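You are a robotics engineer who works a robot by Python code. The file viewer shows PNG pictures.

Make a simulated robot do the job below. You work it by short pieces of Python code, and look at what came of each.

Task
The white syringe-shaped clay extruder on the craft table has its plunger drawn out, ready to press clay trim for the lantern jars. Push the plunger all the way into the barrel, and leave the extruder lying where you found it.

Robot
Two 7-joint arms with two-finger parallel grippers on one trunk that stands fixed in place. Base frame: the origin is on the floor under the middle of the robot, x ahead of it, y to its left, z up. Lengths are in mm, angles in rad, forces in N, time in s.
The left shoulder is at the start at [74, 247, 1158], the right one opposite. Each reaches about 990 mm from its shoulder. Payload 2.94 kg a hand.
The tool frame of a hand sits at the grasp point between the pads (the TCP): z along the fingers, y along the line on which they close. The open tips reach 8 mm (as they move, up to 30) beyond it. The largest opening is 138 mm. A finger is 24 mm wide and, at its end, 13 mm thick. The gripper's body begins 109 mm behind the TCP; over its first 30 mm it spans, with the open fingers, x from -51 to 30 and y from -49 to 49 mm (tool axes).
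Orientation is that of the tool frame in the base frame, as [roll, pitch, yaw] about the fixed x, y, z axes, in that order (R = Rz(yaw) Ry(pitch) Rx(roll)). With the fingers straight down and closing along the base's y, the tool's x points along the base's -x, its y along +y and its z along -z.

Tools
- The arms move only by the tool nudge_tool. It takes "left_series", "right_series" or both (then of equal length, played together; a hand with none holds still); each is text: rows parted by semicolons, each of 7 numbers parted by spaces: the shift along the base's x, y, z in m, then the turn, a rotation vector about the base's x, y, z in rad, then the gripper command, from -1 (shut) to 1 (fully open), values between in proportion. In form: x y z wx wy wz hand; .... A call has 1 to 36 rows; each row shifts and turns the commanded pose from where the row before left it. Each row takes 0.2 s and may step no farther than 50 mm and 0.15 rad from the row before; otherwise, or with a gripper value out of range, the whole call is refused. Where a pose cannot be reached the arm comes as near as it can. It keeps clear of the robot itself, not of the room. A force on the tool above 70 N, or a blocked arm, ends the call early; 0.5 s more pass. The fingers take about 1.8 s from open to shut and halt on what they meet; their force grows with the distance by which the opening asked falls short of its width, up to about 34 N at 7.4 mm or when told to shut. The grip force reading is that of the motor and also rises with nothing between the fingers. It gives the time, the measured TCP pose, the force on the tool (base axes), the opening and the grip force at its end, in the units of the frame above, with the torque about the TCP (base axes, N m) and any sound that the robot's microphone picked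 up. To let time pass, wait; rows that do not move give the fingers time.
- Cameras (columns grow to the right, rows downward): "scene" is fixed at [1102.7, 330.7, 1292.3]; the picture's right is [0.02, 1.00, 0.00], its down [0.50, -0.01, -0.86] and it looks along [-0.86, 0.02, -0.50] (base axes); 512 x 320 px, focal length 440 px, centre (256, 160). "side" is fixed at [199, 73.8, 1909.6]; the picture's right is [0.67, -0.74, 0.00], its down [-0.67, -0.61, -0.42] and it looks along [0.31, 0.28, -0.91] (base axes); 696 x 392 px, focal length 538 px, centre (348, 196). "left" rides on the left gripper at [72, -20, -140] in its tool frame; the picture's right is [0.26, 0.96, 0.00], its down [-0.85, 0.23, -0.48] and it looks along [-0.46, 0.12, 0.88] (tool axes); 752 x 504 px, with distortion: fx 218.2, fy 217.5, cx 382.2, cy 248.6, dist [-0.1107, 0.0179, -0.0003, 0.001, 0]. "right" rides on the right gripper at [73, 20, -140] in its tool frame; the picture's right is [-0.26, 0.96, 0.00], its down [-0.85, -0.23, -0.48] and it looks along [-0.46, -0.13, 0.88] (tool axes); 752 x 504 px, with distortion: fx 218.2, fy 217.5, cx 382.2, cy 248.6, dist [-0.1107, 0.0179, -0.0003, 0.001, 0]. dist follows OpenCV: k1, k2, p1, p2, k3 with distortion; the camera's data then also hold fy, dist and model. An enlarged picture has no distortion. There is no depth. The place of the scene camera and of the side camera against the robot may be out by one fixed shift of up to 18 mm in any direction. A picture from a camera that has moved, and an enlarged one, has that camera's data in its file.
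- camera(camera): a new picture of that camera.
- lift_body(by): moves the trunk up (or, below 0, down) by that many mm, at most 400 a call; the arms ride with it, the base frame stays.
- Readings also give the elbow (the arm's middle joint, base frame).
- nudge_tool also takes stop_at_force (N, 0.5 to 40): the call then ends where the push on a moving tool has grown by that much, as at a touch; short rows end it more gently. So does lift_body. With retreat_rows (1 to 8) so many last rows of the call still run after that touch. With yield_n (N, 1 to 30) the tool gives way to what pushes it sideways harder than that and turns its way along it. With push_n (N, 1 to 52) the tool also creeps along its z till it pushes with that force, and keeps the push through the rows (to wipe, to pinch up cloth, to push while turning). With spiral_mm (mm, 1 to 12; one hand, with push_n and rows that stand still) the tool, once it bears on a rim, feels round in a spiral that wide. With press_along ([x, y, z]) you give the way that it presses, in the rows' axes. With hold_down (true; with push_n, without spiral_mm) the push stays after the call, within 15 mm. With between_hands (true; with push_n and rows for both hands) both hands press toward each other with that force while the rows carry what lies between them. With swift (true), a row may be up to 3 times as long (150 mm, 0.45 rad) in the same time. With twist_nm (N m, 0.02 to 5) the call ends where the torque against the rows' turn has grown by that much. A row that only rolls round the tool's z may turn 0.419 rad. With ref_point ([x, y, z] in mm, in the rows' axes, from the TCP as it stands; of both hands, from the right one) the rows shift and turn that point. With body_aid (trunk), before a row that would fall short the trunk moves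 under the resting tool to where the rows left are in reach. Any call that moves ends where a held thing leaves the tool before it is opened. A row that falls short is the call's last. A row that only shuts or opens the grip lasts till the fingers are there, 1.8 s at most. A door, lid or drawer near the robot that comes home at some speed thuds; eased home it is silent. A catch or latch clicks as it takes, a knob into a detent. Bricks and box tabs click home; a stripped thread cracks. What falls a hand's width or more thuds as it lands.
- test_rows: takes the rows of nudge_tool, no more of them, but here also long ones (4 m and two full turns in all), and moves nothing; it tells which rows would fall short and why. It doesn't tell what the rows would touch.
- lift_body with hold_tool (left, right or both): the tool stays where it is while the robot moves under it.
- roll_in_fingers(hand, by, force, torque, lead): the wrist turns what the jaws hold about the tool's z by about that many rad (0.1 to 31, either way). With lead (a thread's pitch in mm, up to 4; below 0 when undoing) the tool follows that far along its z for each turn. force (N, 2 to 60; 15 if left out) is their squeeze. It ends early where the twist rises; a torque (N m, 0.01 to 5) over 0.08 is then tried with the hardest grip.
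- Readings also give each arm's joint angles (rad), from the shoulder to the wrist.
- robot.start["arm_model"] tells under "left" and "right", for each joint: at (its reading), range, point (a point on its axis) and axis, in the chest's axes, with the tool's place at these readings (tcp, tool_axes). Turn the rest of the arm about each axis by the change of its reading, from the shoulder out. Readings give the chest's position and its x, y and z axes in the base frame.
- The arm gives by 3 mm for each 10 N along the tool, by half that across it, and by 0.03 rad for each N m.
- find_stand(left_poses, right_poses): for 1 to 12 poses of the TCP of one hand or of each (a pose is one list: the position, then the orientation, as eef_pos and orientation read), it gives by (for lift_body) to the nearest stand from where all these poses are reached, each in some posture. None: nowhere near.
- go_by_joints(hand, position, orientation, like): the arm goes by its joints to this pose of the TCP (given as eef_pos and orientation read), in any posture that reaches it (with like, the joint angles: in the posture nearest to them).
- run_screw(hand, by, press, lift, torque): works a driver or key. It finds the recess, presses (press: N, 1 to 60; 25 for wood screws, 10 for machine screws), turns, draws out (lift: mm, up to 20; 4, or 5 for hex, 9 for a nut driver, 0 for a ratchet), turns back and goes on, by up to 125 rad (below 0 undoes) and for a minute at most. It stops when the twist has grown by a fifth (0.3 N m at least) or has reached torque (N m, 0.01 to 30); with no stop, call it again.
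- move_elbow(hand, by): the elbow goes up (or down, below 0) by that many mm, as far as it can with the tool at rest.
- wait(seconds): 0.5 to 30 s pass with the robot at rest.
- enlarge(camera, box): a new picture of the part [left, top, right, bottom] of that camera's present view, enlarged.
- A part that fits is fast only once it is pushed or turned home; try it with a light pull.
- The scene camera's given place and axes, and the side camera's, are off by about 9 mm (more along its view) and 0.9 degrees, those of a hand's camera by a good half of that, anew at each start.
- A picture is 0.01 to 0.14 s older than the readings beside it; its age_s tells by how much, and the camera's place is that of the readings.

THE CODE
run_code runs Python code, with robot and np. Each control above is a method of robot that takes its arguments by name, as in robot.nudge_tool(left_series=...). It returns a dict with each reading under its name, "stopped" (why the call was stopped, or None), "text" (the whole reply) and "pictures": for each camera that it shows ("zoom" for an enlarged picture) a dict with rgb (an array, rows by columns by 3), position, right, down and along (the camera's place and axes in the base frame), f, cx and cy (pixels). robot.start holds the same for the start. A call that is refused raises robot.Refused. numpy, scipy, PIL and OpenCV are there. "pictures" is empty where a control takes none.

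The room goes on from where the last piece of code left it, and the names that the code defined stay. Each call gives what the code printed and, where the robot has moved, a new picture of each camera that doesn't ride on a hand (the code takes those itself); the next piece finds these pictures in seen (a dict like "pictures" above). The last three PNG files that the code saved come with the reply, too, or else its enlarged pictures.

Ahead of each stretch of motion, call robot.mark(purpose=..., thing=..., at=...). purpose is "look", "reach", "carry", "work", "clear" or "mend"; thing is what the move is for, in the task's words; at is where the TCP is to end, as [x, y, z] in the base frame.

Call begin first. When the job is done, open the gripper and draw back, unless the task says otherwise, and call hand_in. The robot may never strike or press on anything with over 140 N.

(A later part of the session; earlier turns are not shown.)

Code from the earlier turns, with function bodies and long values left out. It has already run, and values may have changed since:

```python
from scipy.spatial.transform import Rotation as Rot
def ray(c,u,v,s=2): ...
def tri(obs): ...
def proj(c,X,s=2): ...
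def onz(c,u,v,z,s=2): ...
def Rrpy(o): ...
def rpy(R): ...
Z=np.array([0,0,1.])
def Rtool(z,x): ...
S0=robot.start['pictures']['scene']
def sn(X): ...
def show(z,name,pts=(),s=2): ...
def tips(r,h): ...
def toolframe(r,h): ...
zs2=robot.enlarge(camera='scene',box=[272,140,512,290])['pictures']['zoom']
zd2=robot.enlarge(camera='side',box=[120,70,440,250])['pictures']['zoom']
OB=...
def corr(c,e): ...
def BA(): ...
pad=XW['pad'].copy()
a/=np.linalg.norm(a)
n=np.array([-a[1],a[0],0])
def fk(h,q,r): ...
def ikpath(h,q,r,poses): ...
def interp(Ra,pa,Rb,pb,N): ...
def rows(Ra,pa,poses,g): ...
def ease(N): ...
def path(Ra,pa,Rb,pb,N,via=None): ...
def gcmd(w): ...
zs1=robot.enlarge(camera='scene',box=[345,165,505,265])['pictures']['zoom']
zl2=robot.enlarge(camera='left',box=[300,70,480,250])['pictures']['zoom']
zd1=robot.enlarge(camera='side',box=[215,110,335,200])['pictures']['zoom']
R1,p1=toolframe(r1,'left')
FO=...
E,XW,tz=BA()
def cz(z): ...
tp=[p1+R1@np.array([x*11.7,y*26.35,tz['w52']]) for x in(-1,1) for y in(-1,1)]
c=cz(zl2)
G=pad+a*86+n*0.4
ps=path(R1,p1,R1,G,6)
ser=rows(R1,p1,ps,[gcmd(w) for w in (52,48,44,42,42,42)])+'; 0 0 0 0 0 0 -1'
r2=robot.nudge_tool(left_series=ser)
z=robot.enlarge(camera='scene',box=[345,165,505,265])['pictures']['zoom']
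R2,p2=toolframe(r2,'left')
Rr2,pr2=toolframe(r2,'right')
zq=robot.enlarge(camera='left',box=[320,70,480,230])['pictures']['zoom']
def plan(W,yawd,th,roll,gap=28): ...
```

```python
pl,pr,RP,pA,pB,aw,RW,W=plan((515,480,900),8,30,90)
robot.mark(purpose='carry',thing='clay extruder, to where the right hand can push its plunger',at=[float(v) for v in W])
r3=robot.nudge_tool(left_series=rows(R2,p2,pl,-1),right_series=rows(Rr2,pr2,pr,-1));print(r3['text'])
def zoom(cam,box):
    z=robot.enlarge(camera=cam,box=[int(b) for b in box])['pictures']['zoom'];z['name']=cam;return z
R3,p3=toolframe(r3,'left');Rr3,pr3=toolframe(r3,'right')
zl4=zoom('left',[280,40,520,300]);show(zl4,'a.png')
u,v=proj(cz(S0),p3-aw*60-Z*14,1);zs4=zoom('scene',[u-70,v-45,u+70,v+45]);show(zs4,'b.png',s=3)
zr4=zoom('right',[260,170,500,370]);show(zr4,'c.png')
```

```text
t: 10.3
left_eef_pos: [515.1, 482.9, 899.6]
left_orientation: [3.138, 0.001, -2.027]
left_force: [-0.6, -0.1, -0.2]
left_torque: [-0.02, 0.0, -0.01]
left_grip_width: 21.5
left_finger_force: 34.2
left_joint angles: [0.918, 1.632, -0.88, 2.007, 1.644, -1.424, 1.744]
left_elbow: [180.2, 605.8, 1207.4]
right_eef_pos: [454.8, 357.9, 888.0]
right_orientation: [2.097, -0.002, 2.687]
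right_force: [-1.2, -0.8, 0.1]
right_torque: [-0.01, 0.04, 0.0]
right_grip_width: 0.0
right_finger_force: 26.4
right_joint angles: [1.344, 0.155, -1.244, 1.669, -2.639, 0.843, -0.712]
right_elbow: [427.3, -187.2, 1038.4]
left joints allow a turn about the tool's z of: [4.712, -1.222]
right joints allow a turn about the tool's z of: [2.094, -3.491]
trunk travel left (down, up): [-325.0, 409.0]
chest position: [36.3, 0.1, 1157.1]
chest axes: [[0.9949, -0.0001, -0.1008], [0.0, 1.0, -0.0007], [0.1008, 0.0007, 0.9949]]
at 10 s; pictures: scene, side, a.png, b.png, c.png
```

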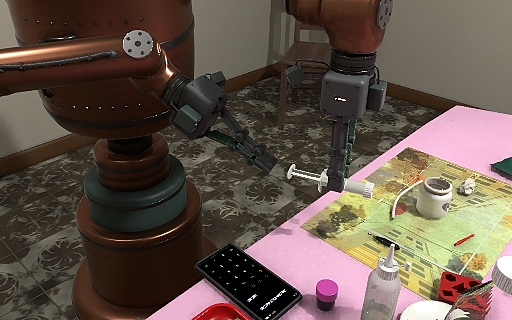

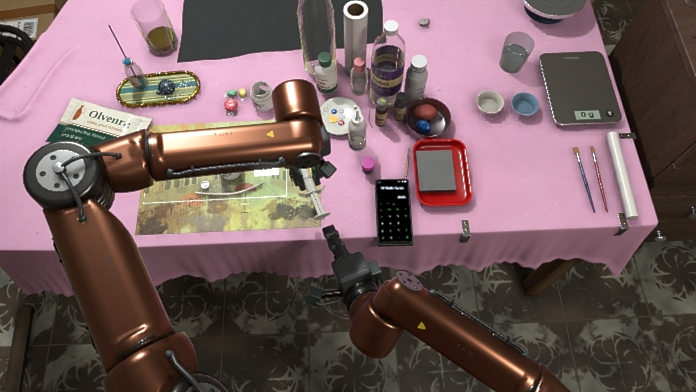

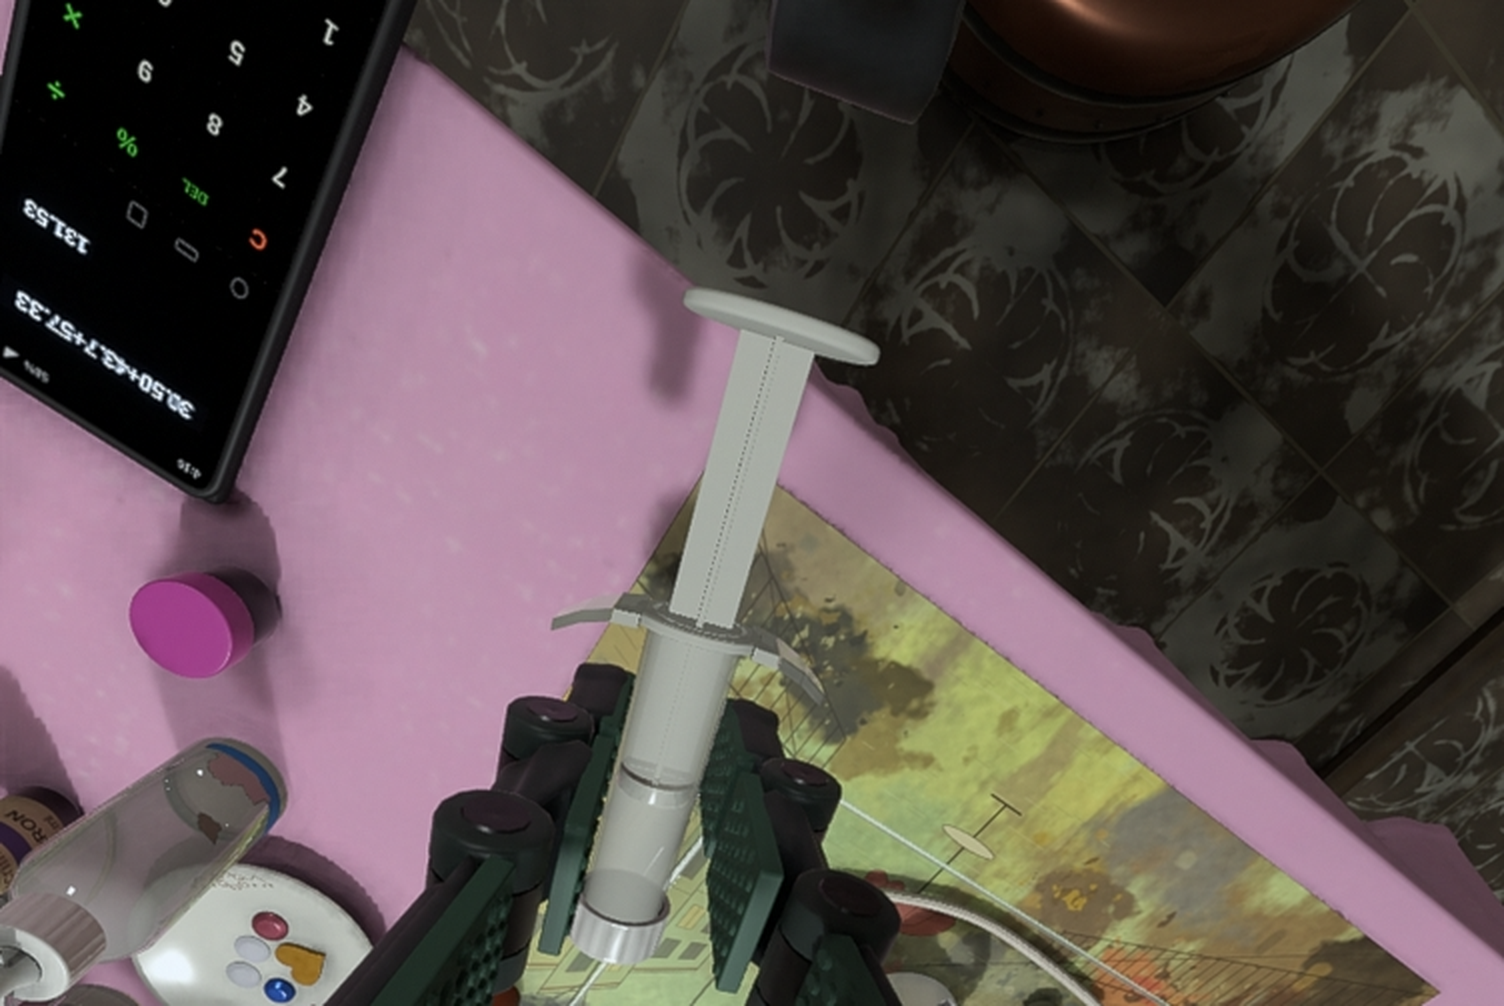

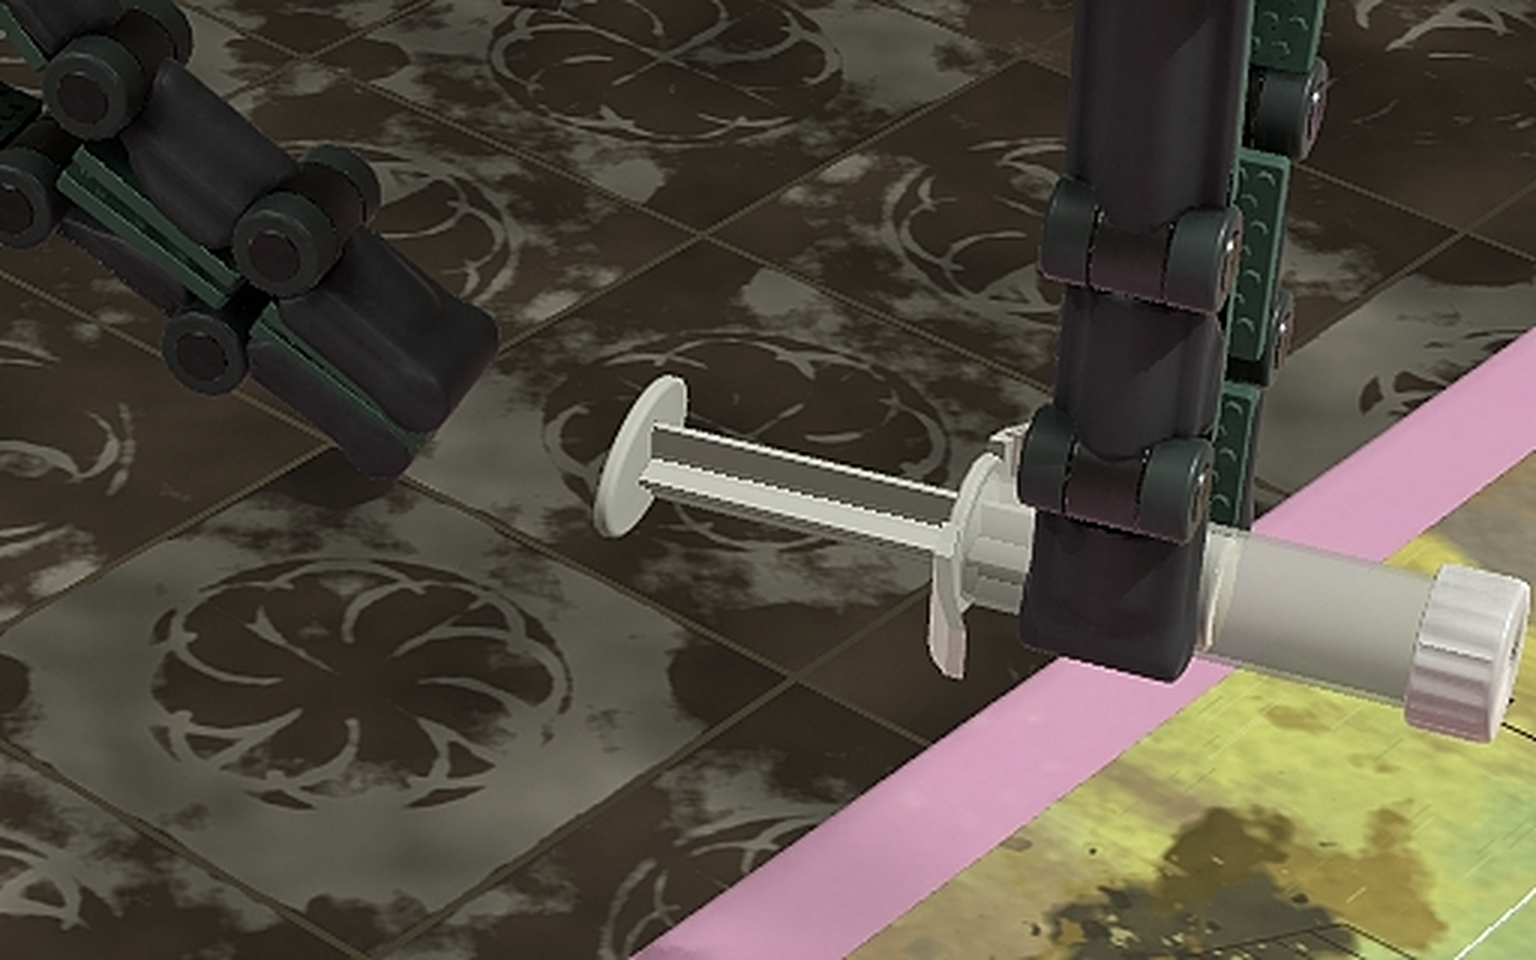

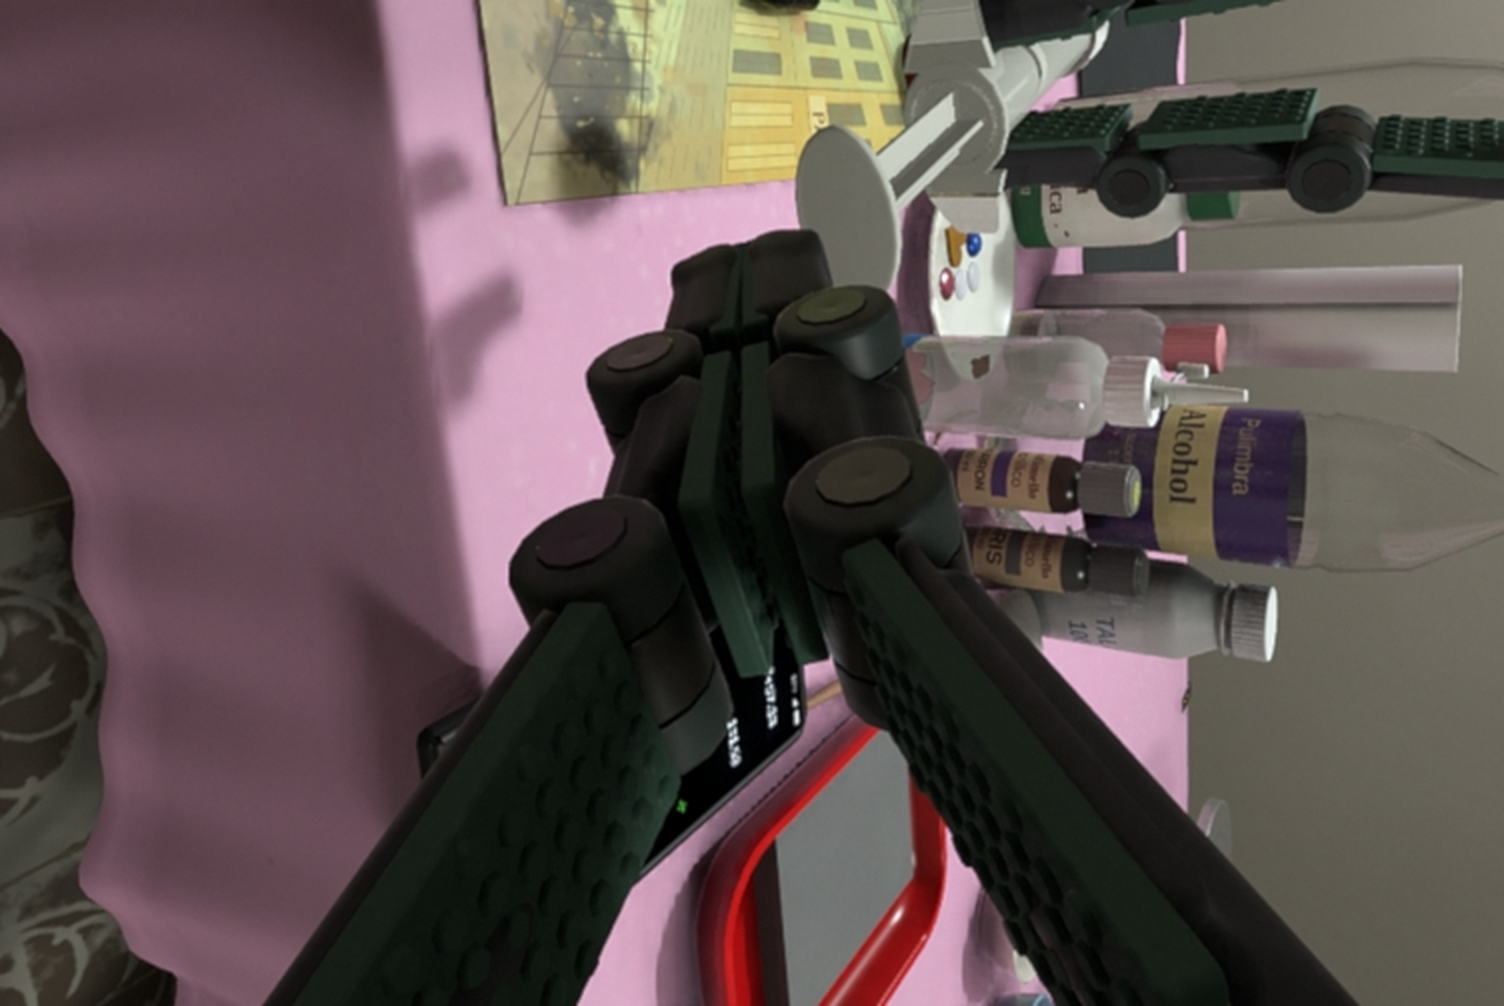

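```python
aw=-R3[:,0].copy();aw[2]=0;aw/=np.linalg.norm(aw);nw=np.cross(Z,aw)
def wk(X): d=np.array(X)-p3;return np.round([d@aw,d@nw,d[2]],1)
cl,cs,cr=cz(zl4),cz(zs4),cz(zr4)
for k,o in dict(pad=[(cl,782,326,2),(cs,642,456,3),(cr,850,214,2)],
  cap=[(cl,621,921,2),(cs,1465,654,3)],
  flange=[(cl,698,634,2),(cs,975,536,3),(cr,962,118,2)],
  tipNear=[(cl,769,72,2),(cs,444,412,3)],tipFar=[(cl,914,123,2),(cs,497,328,3)]).items():
    X,e=tri(o);print(k,wk(X),e)
t=np.radians(30)
lead=Rr3[:,2]*17+Rr3[:,1]*7.5*np.sign(Rr3[2,1])+aw*5.5
print('model lead',wk(pr3+lead),'rtcp',wk(pr3))
```

```text
pad [-84.8   1.6 -20.1] [1.2, 3.2, 2.9]
cap [ 50.6   1.5 -15. ] [0.1, 0.1]
flange [-27.5   1.1 -18.6] [1.1, 2.5, 2.9]
tipNear [-112.2  -12.5   -7.9] [0.0, 0.0]
tipFar [-111.9    9.9   -4.3] [0.5, 0.5]
model lead [-114.8   -0.9  -13.7] rtcp [-138.8   -0.9  -11.6]
at 10 s; pictures: none, as the robot has not moved
```

```python
zs5=zoom('scene',[255,145,319,185]);show(zs5,'a.png',s=3)
zr5=zoom('right',[345,175,440,255]);show(zr5,'b.png')
OB['pad2']=[(zl4,782,326,2),(zs4,642,456,3),(zr4,850,214,2)]
OB['flange2']=[(zl4,698,634,2),(zs4,975,536,3),(zr4,962,118,2)]
OB['matA'].append((zr4,506,205,2));OB['blue']+=[(zr4,974,243,2),(zl4,280,991,2)]
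OB['pot'].append((zl4,183,629,2));OB['T'].append((zl4,1006,803,2));OB['oval'].append((zl4,968,842,2))
OB['gluetip']=[(zr4,1248,395,2),(zs2,772,668,3),(zd2,1032,176,2)]
FO+=[(zs4,424,443,3,Rr3,pr3,-1,0,0,'shut'),(zr4,742,247,2,Rr3,pr3,1,0,0,'shut')]
E,XW,tz=BA()
print(wk(XW['pad2']),wk(XW['flange2']))
cl,cs,cr=cz(zl4),cz(zs4),cz(zr4)
for k,o in dict(pad=[(cl,782,326,2),(cs,642,456,3)],
  cap=[(cl,621,921,2),(cs,1465,654,3)],
  flange=[(cl,698,634,2),(cs,975,536,3)],
  tipNear=[(cl,769,72,2),(cs,444,412,3)],tipFar=[(cl,914,123,2),(cs,497,328,3)]).items():
    X,e=tri(o);print(k,wk(X),e)
lead=Rr3[:,2]*(tz['shut']-6)+Rr3[:,1]*7.5*np.sign(Rr3[2,1])+aw*5.5
print('model lead',wk(pr3+lead))
```

```text
rms 0.8922291952201947 max 4.507777089755545 hw 11.674984763325032 {'open': np.float64(5.431741534373167), 'shut': np.float64(24.681720493597854), 'w52': np.float64(29.1640497149576)} [0.85747639 1.57565026 1.15180351]
scene [-2.  13.  -7.8] [-0.97  0.51 -0.32]
side [5.2 0.  5.1] [ 0.21 -0.63 -0.04]
left [4.6 5.7 7.4] [-0.56 -0.49 -0.15]
right [ 1.8  2.9 11.7] [ 0.42  0.07 -0.47]
matA [487.7 429.2 761.7] [0.4 0.4 1. ]
matB [188.3 727.9 761.8] [0.9 0.8 1.1]
plA [488.3 541.4 765.2] [0.4 0.4 1. ]
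plB [614.8 670.7 766.1] [0.6 0.6 1.1]
plC [252.1 774.1 764.8] [0.9 1.  1.2]
ball [516.4 549.  768.5] [0.4 0.4 0.9]
redtip [522.4 737.7 769.5] [0.5 0.6 1.1]
clayend [474.  605.1 769.3] [0.4 0.4 1. ]
clayend2 [349.3 704.  769.6] [0.5 0.6 1.2]
pad [479.7 567.  778.5] [0.4 0.4 0.9]
piston [532.1 644.8 779.6] [0.6 0.7 1.3]
cap [554.5 678.7 779.8] [0.7 0.8 1.4]
wingL [489.8 636.2 779. ] [0.6 0.7 1.4]
wingR [539.7 602.8 779.6] [0.7 0.7 1.4]
T [393.8 583.8 761.9] [0.4 0.4 1. ]
oval [409.5 599.2 762.2] [0.4 0.4 1. ]
blue [732.1 617.2 768.3] [0.8 0.6 1.1]
flower [636.3 645.2 782.1] [0.4 0.5 1. ]
pot [667.2 446.8 797.4] [0.7 0.5 1.2]
jar [445.5 687.7 825.5] [0.8 1.  1.5]
plD [378.5 903.1 765.9] [0.8 1.4 1.7]
pad2 [477.5 408.2 876. ] [0.6 0.5 0.8]
flange2 [502.6 458.8 877. ] [0.5 0.4 0.8]
gluetip [702.3 513.3 910.9] [0.7 0.6 0.7]
[-83.6   0.8 -23.6] [-27.2   0.6 -22.6]
pad [-83.5   0.4 -23.4] [0.3, 0.3]
cap [ 50.2   1.3 -22.4] [0.4, 0.4]
flange [-27.2   0.6 -23. ] [0.1, 0.1]
tipNear [-112.6  -12.4  -15.8] [0.2, 0.2]
tipFar [-112.3   10.1  -12.3] [0.7, 0.7]
model lead [-113.4   -0.9  -14.5]
at 10 s; pictures: a.png, b.png
```

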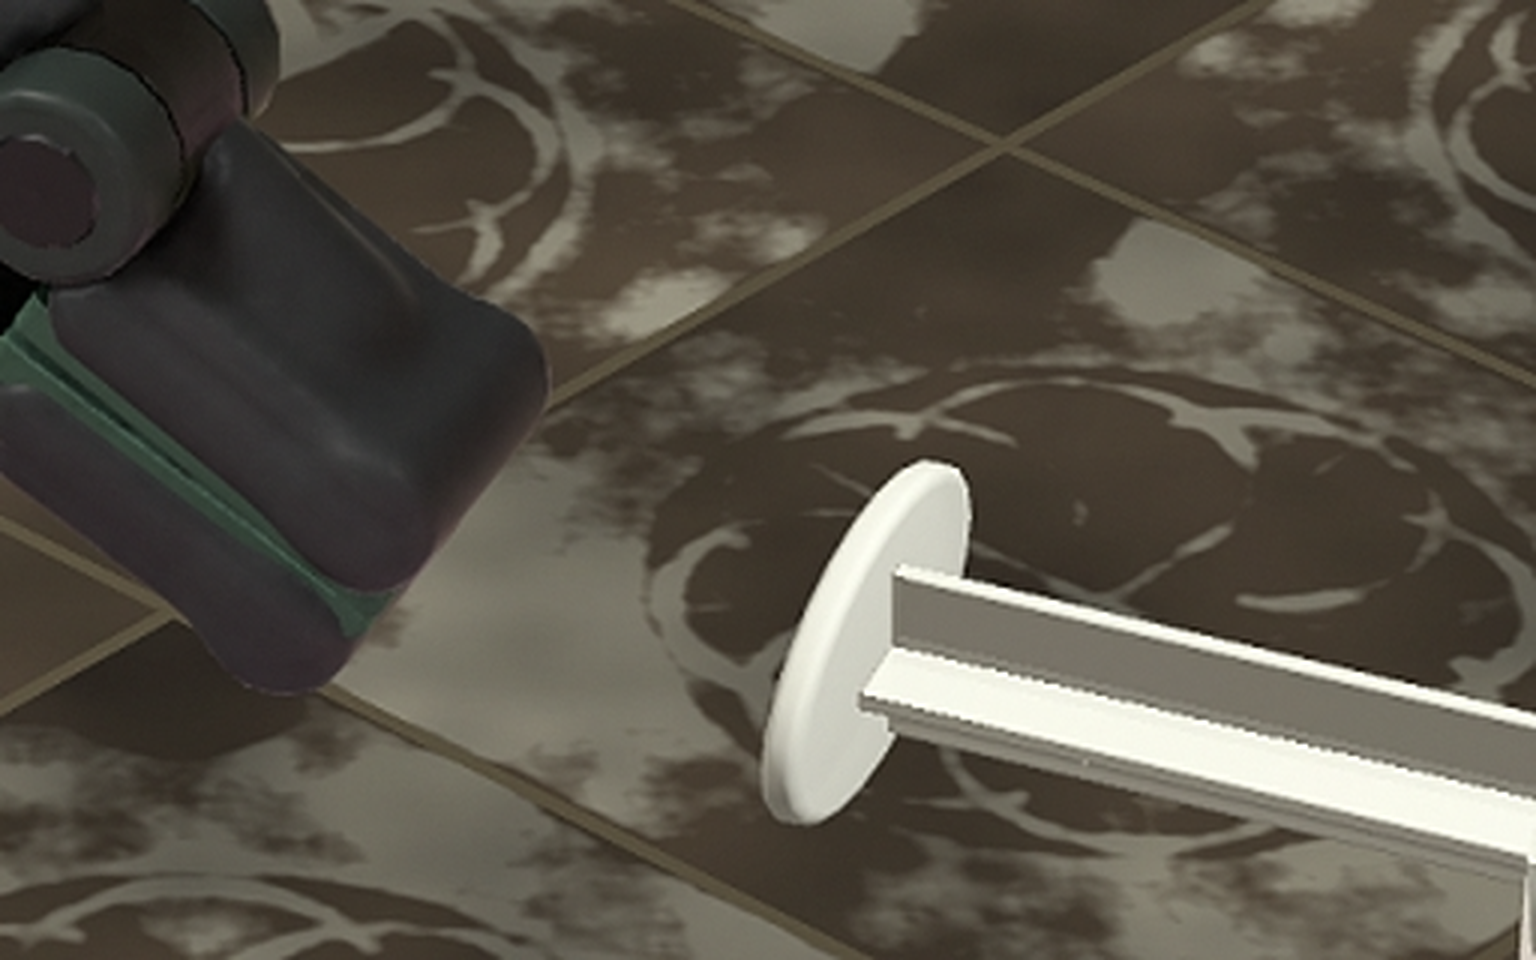

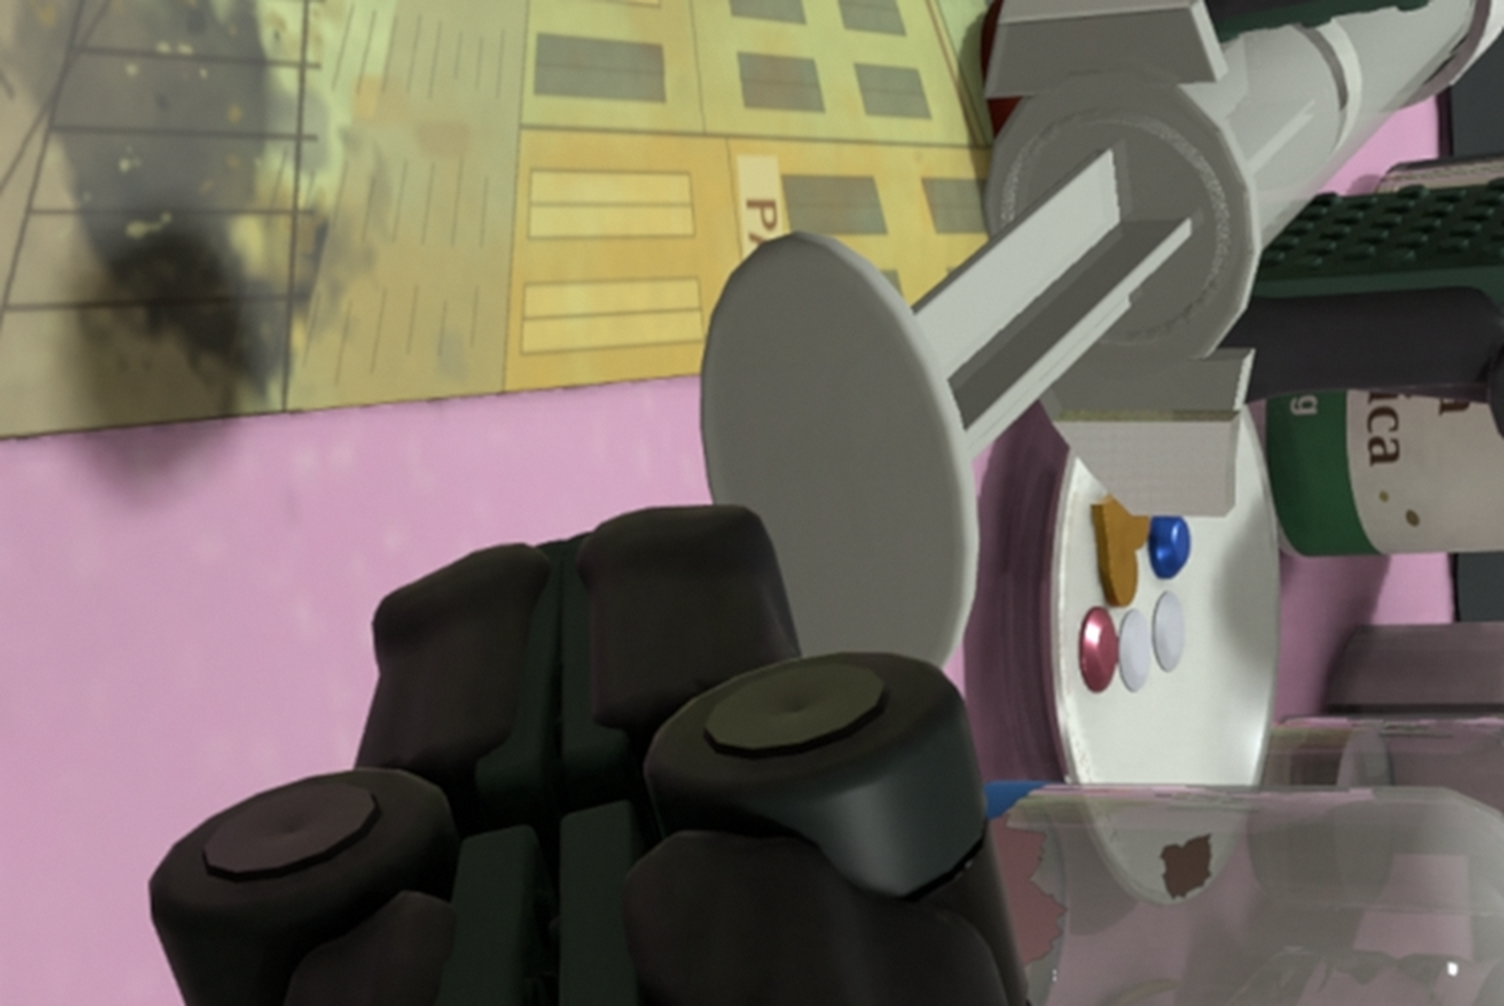

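```python
ax=aw+Z*0.007
pts=[];p=pr3.copy()
for i in range(5): p=p+aw*4.5+nw*0.28-Z*1.7;pts.append(p)
for i in range(8): p=p+ax*4.8;pts.append(p)
for i in range(10): p=p+ax*2.6;pts.append(p)
robot.mark(purpose='work',thing='plunger of the clay extruder',at=[float(v) for v in pr3+aw*76-Z*8.2+nw*1.4])
r4=robot.nudge_tool(right_series=rows(Rr3,pr3,[(Rr3,q) for q in pts],-1),stop_at_force=18);print(r4['text'])
R4,p4=toolframe(r4,'left');Rr4,pr4=toolframe(r4,'right')
print(wk(p4),wk(pr4),'travel',(pr4-pr3)@aw)
zl6=zoom('left',[300,130,470,300]);show(zl6,'a.png')
u,v=proj(cz(S0),p3-aw*5-Z*20,1);zs6=zoom('scene',[u-48,v-30,u+48,v+30]);show(zs6,'b.png',s=3)
```

```text
t: 15.5
left_eef_pos: [516.0, 488.7, 900.3]
left_orientation: [3.137, 0.025, -2.024]
left_force: [1.5, 3.3, -0.1]
left_torque: [0.07, 0.0, 0.02]
left_grip_width: 21.5
left_finger_force: 33.2
left_joint angles: [0.916, 1.635, -0.883, 2.009, 1.621, -1.424, 1.747]
left_elbow: [179.9, 603.7, 1207.6]
right_eef_pos: [486.2, 425.1, 880.0]
right_orientation: [2.1, -0.003, 2.686]
right_force: [-1.8, -3.3, -0.9]
right_torque: [-0.02, 0.03, 0.0]
right_grip_width: 0.0
right_finger_force: 26.1
right_joint angles: [1.417, -0.009, -1.25, 1.339, -2.557, 0.703, -0.801]
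right_elbow: [414.6, -118.3, 1054.8]
right joints allow a turn about the tool's z of: [1.745, -3.665]
trunk travel left (down, up): [-328.0, 406.0]
chest position: [36.2, 0.2, 1157.1]
chest axes: [[0.9949, -0.0001, -0.1008], [0.0, 1.0, -0.0008], [0.1008, 0.0008, 0.9949]]
stopped in row 23 (right hand): the force on the tool changed by as much as was asked; the commanded pose now lies on the row's line, as far along as the tool got
[5.6 1.7 0.7] [-64.6   0.5 -19.6] travel 74.16060738542912
at 15 s; pictures: scene, side, a.png, b.png
```

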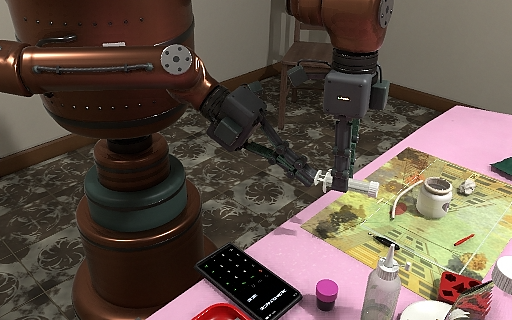

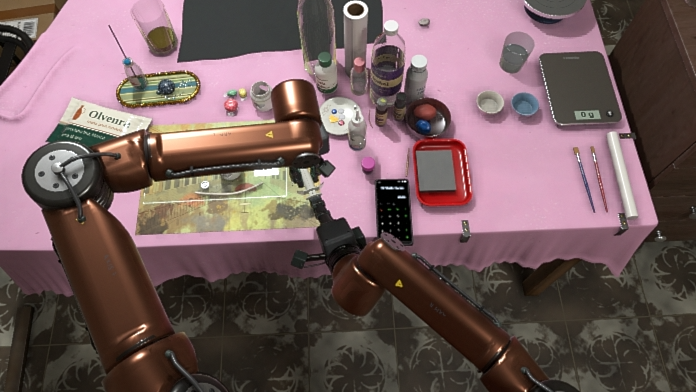

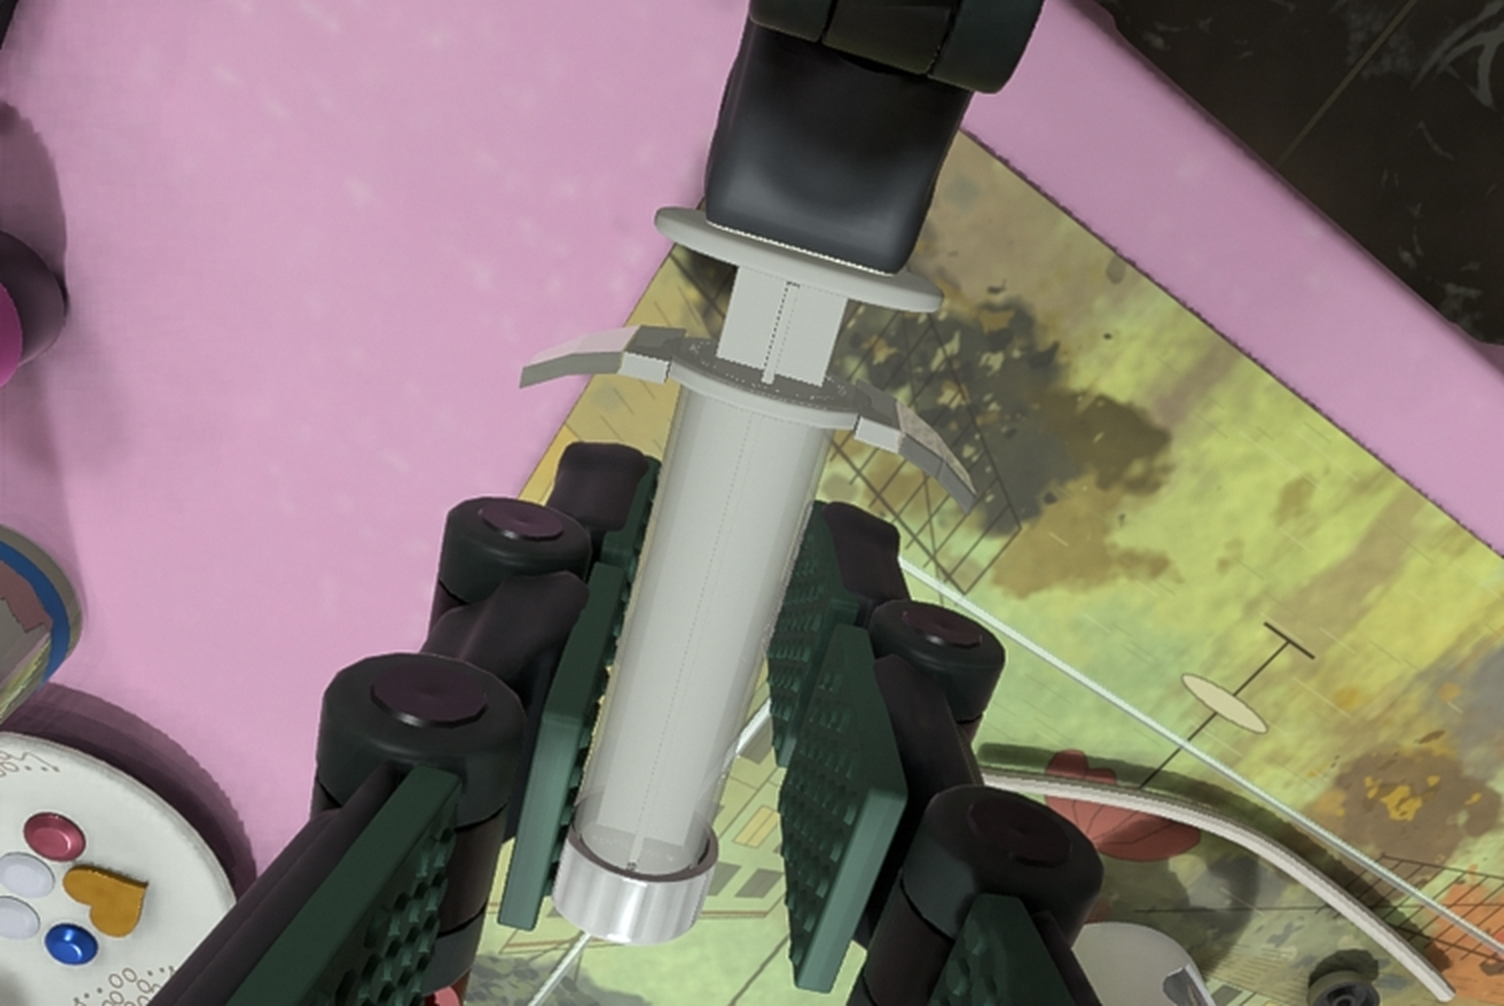

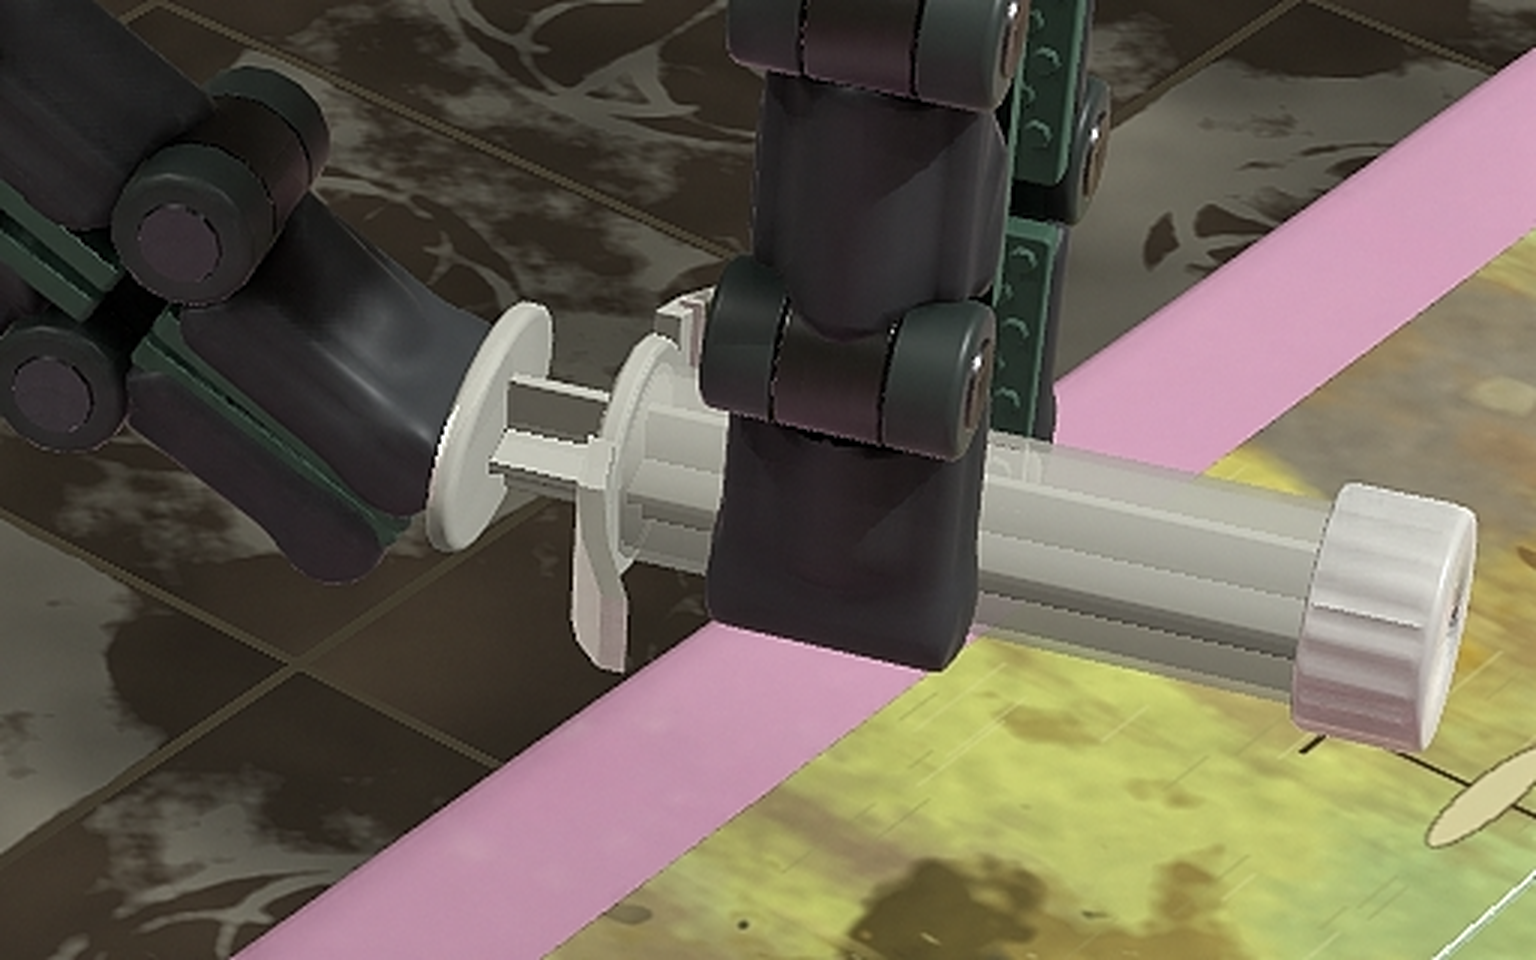

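```python
def wk4(X): return np.round(np.array([-1,1,-1])*(R4.T@(np.array(X)-p4)),1)
def wk3(X): return np.round(np.array([-1,1,-1])*(R3.T@(np.array(X)-p3)),1)
cl,cs=cz(zl6),cz(zs6)
for k,o in dict(pad=[(cl,798,260,2),(cs,489,427,3)],cap=[(cl,634,882,2),(cs,1384,616,3)],flange=[(cl,764,385,2),(cs,640,462,3)]).items():
    X,e=tri(o);print('now',k,wk4(X),e)
cl,cs=cz(zl4),cz(zs4)
for k,o in dict(pad=[(cl,782,326,2),(cs,642,456,3)],cap=[(cl,621,921,2),(cs,1465,654,3)],flange=[(cl,698,634,2),(cs,975,536,3)]).items():
    X,e=tri(o);print('before',k,wk3(X),e)
# piston and cap edges before the push, along the top line of the barrel in the scene picture
c=cz(zs1);A0=XW['pad'];ad=(XW['cap']-XW['pad']);ad/=np.linalg.norm(ad)
def s_at(c,uv,s,A0,ad,rad):
    v=c['position']-A0;v-=ad*(v@ad);v/=np.linalg.norm(v)
    ss=np.linspace(-20,170,1901);pp=proj(c,A0+np.outer(ss,ad)+v*rad,s)
    i=np.argmin(np.linalg.norm(pp-uv,axis=1));return round(ss[i],1),round(float(np.linalg.norm(pp[i]-uv)),1)
for nm,uv,rad in (('piston back',(760,662),9.5),('piston front',(784,669),9.5),('cap back',(966,730),13),('cap front',(1040,753),13)):
    print(nm,s_at(c,uv,3,A0,ad,rad))
u,v=proj(cz(S0),p4+aw*48-Z*22,1);z=zoom('scene',[u-16,v-10,u+16,v+10]);show(z,'a.png')
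z=zoom('left',[345,235,400,300]);show(z,'b.png')
z=zoom('right',[330,160,460,260]);show(z,'c.png')
```

```text
now pad [-41.7  -0.7 -22. ] [0.4, 0.4]
now cap [ 52.7   0.1 -19.9] [1.6, 1.6]
now flange [-25.6  -0.4 -22.4] [0.1, 0.1]
before pad [-83.6   0.3 -23.3] [0.3, 0.3]
before cap [ 50.2   1.2 -22.4] [0.4, 0.4]
before flange [-27.2   0.6 -22.9] [0.1, 0.1]
piston back (np.float64(91.4), 3.3)
piston front (np.float64(95.5), 2.0)
cap back (np.float64(127.0), 0.3)
cap front (np.float64(139.3), 2.1)
at 15 s; pictures: a.png, b.png, c.png
```

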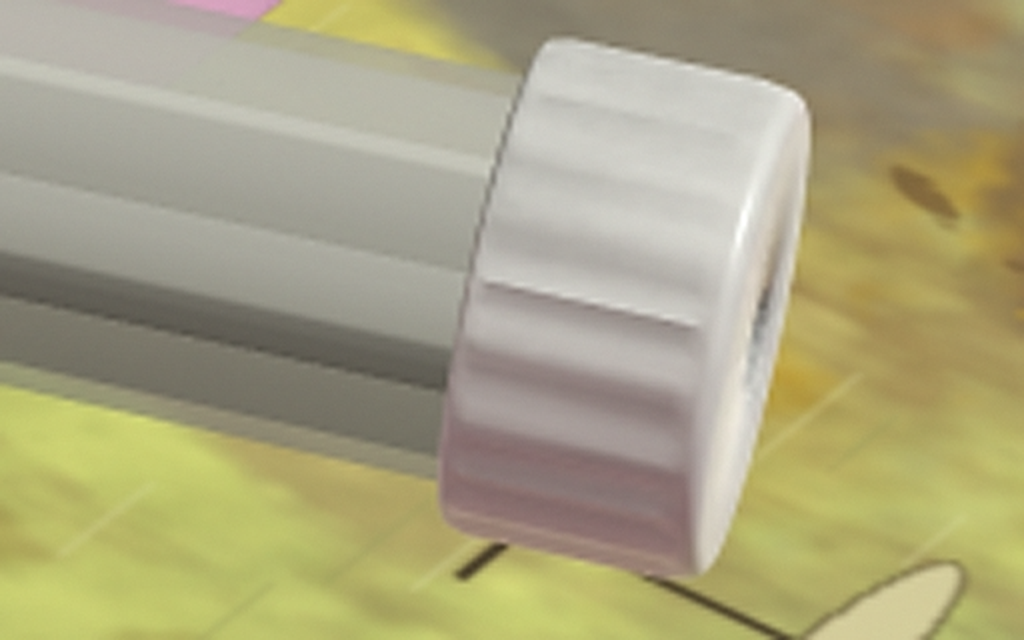

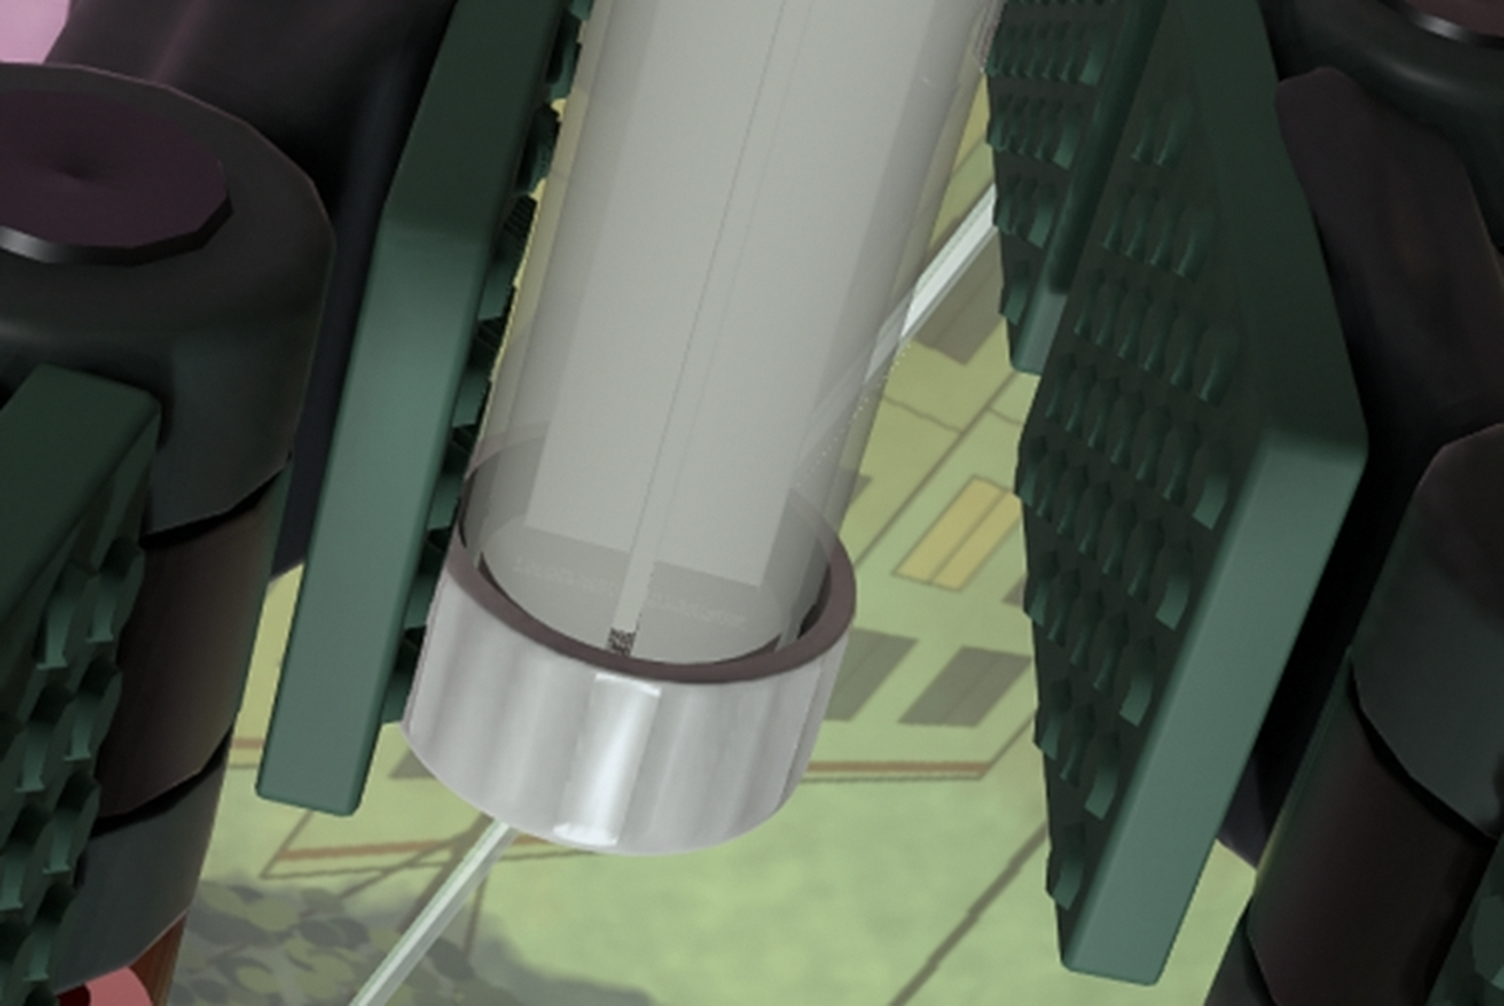

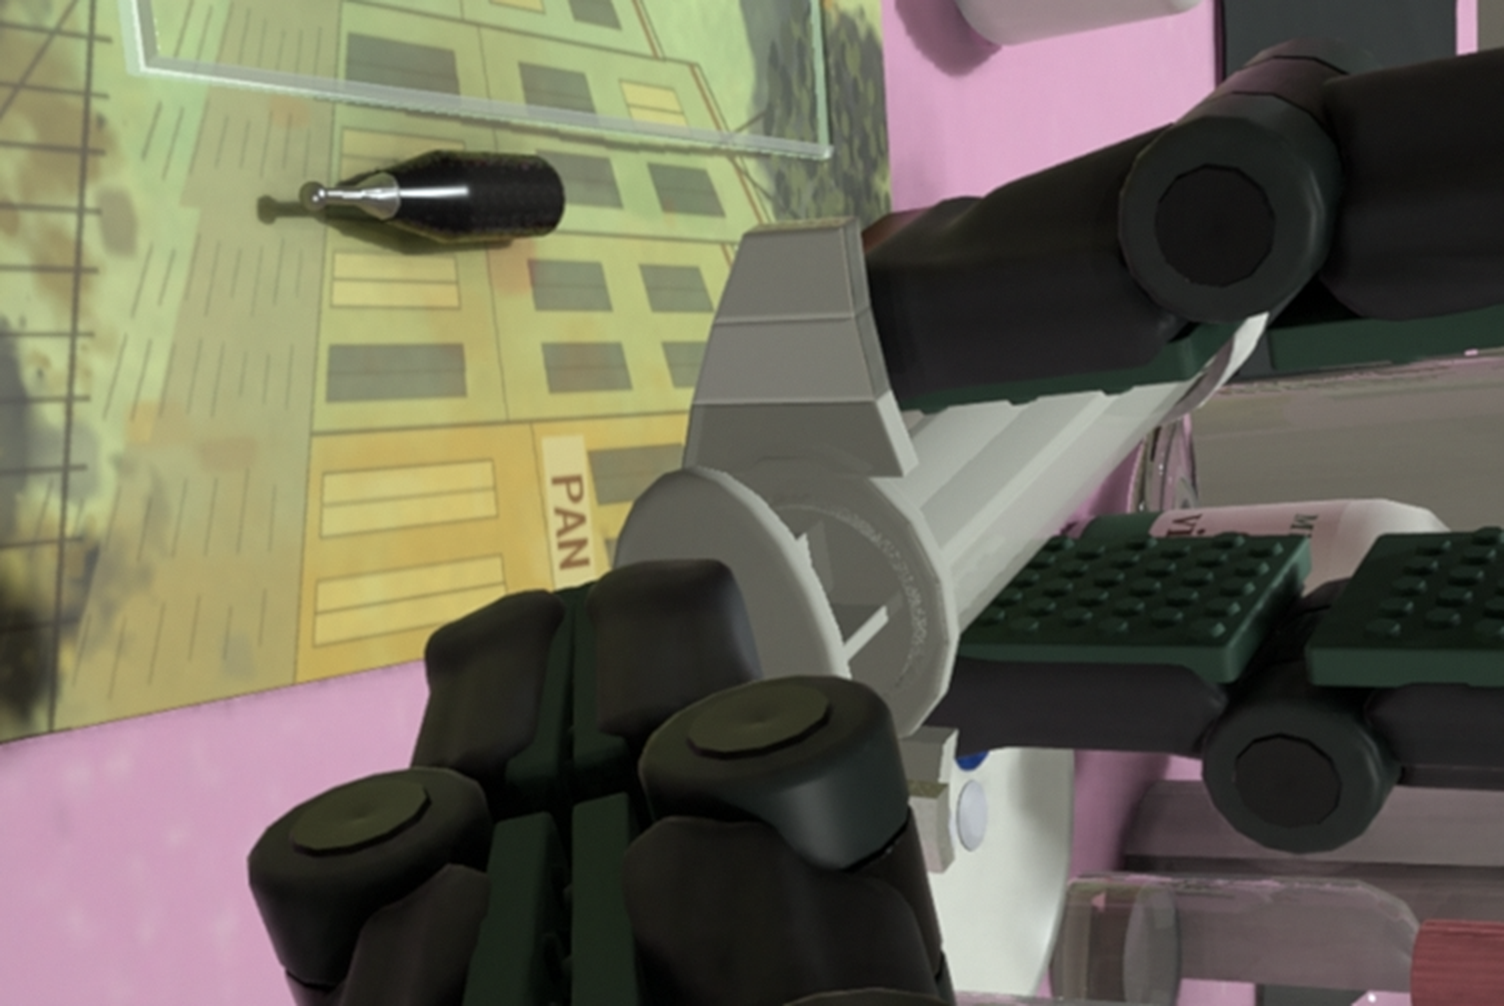

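```python
robot.mark(purpose='work',thing='plunger of the clay extruder, pressed home',at=[float(v) for v in pr4+aw*6])
r5=robot.nudge_tool(right_series=rows(Rr4,pr4,[(Rr4,pr4+ax*2.5*(i+1)) for i in range(8)],-1),stop_at_force=23);print(r5['text'])
R5,p5=toolframe(r5,'left');Rr5,pr5=toolframe(r5,'right')
print(wk(p5),wk(pr5),'hand gap before/after',(p4-pr4)@aw,(p5-pr5)@aw)
zl7=zoom('left',[300,130,470,300]);show(zl7,'a.png')
u,v=proj(cz(S0),p3-aw*5-Z*20,1);zs7=zoom('scene',[u-48,v-30,u+48,v+30]);show(zs7,'b.png',s=3)
```

```text
t: 17.5
left_eef_pos: [519.9, 498.5, 901.6]
left_orientation: [3.139, 0.056, -2.015]
left_force: [12.7, 22.7, -1.7]
left_torque: [0.61, -0.38, 0.09]
left_grip_width: 21.5
left_finger_force: 34.0
left_joint angles: [0.915, 1.639, -0.887, 2.007, 1.59, -1.422, 1.756]
left_elbow: [177.7, 603.2, 1210.4]
right_eef_pos: [489.8, 437.3, 879.9]
right_orientation: [2.102, -0.004, 2.687]
right_force: [-13.0, -23.1, 1.0]
right_torque: [-0.04, 0.06, 0.04]
right_grip_width: 0.0
right_finger_force: 26.5
right_joint angles: [1.436, -0.037, -1.251, 1.274, -2.522, 0.675, -0.829]
right_elbow: [410.2, -110.5, 1058.8]
right joints allow a turn about the tool's z of: [1.745, -3.84]
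trunk travel left (down, up): [-328.0, 406.0]
chest position: [36.3, 0.3, 1157.1]
chest axes: [[0.9949, -0.0001, -0.1009], [0.0, 1.0, -0.0009], [0.1009, 0.0009, 0.9949]]
[16.1  2.6  2. ] [-52.1   2.6 -19.7] hand gap before/after 70.22390518186045 68.20151276364238
at 17 s; pictures: scene, side, a.png, b.png
```

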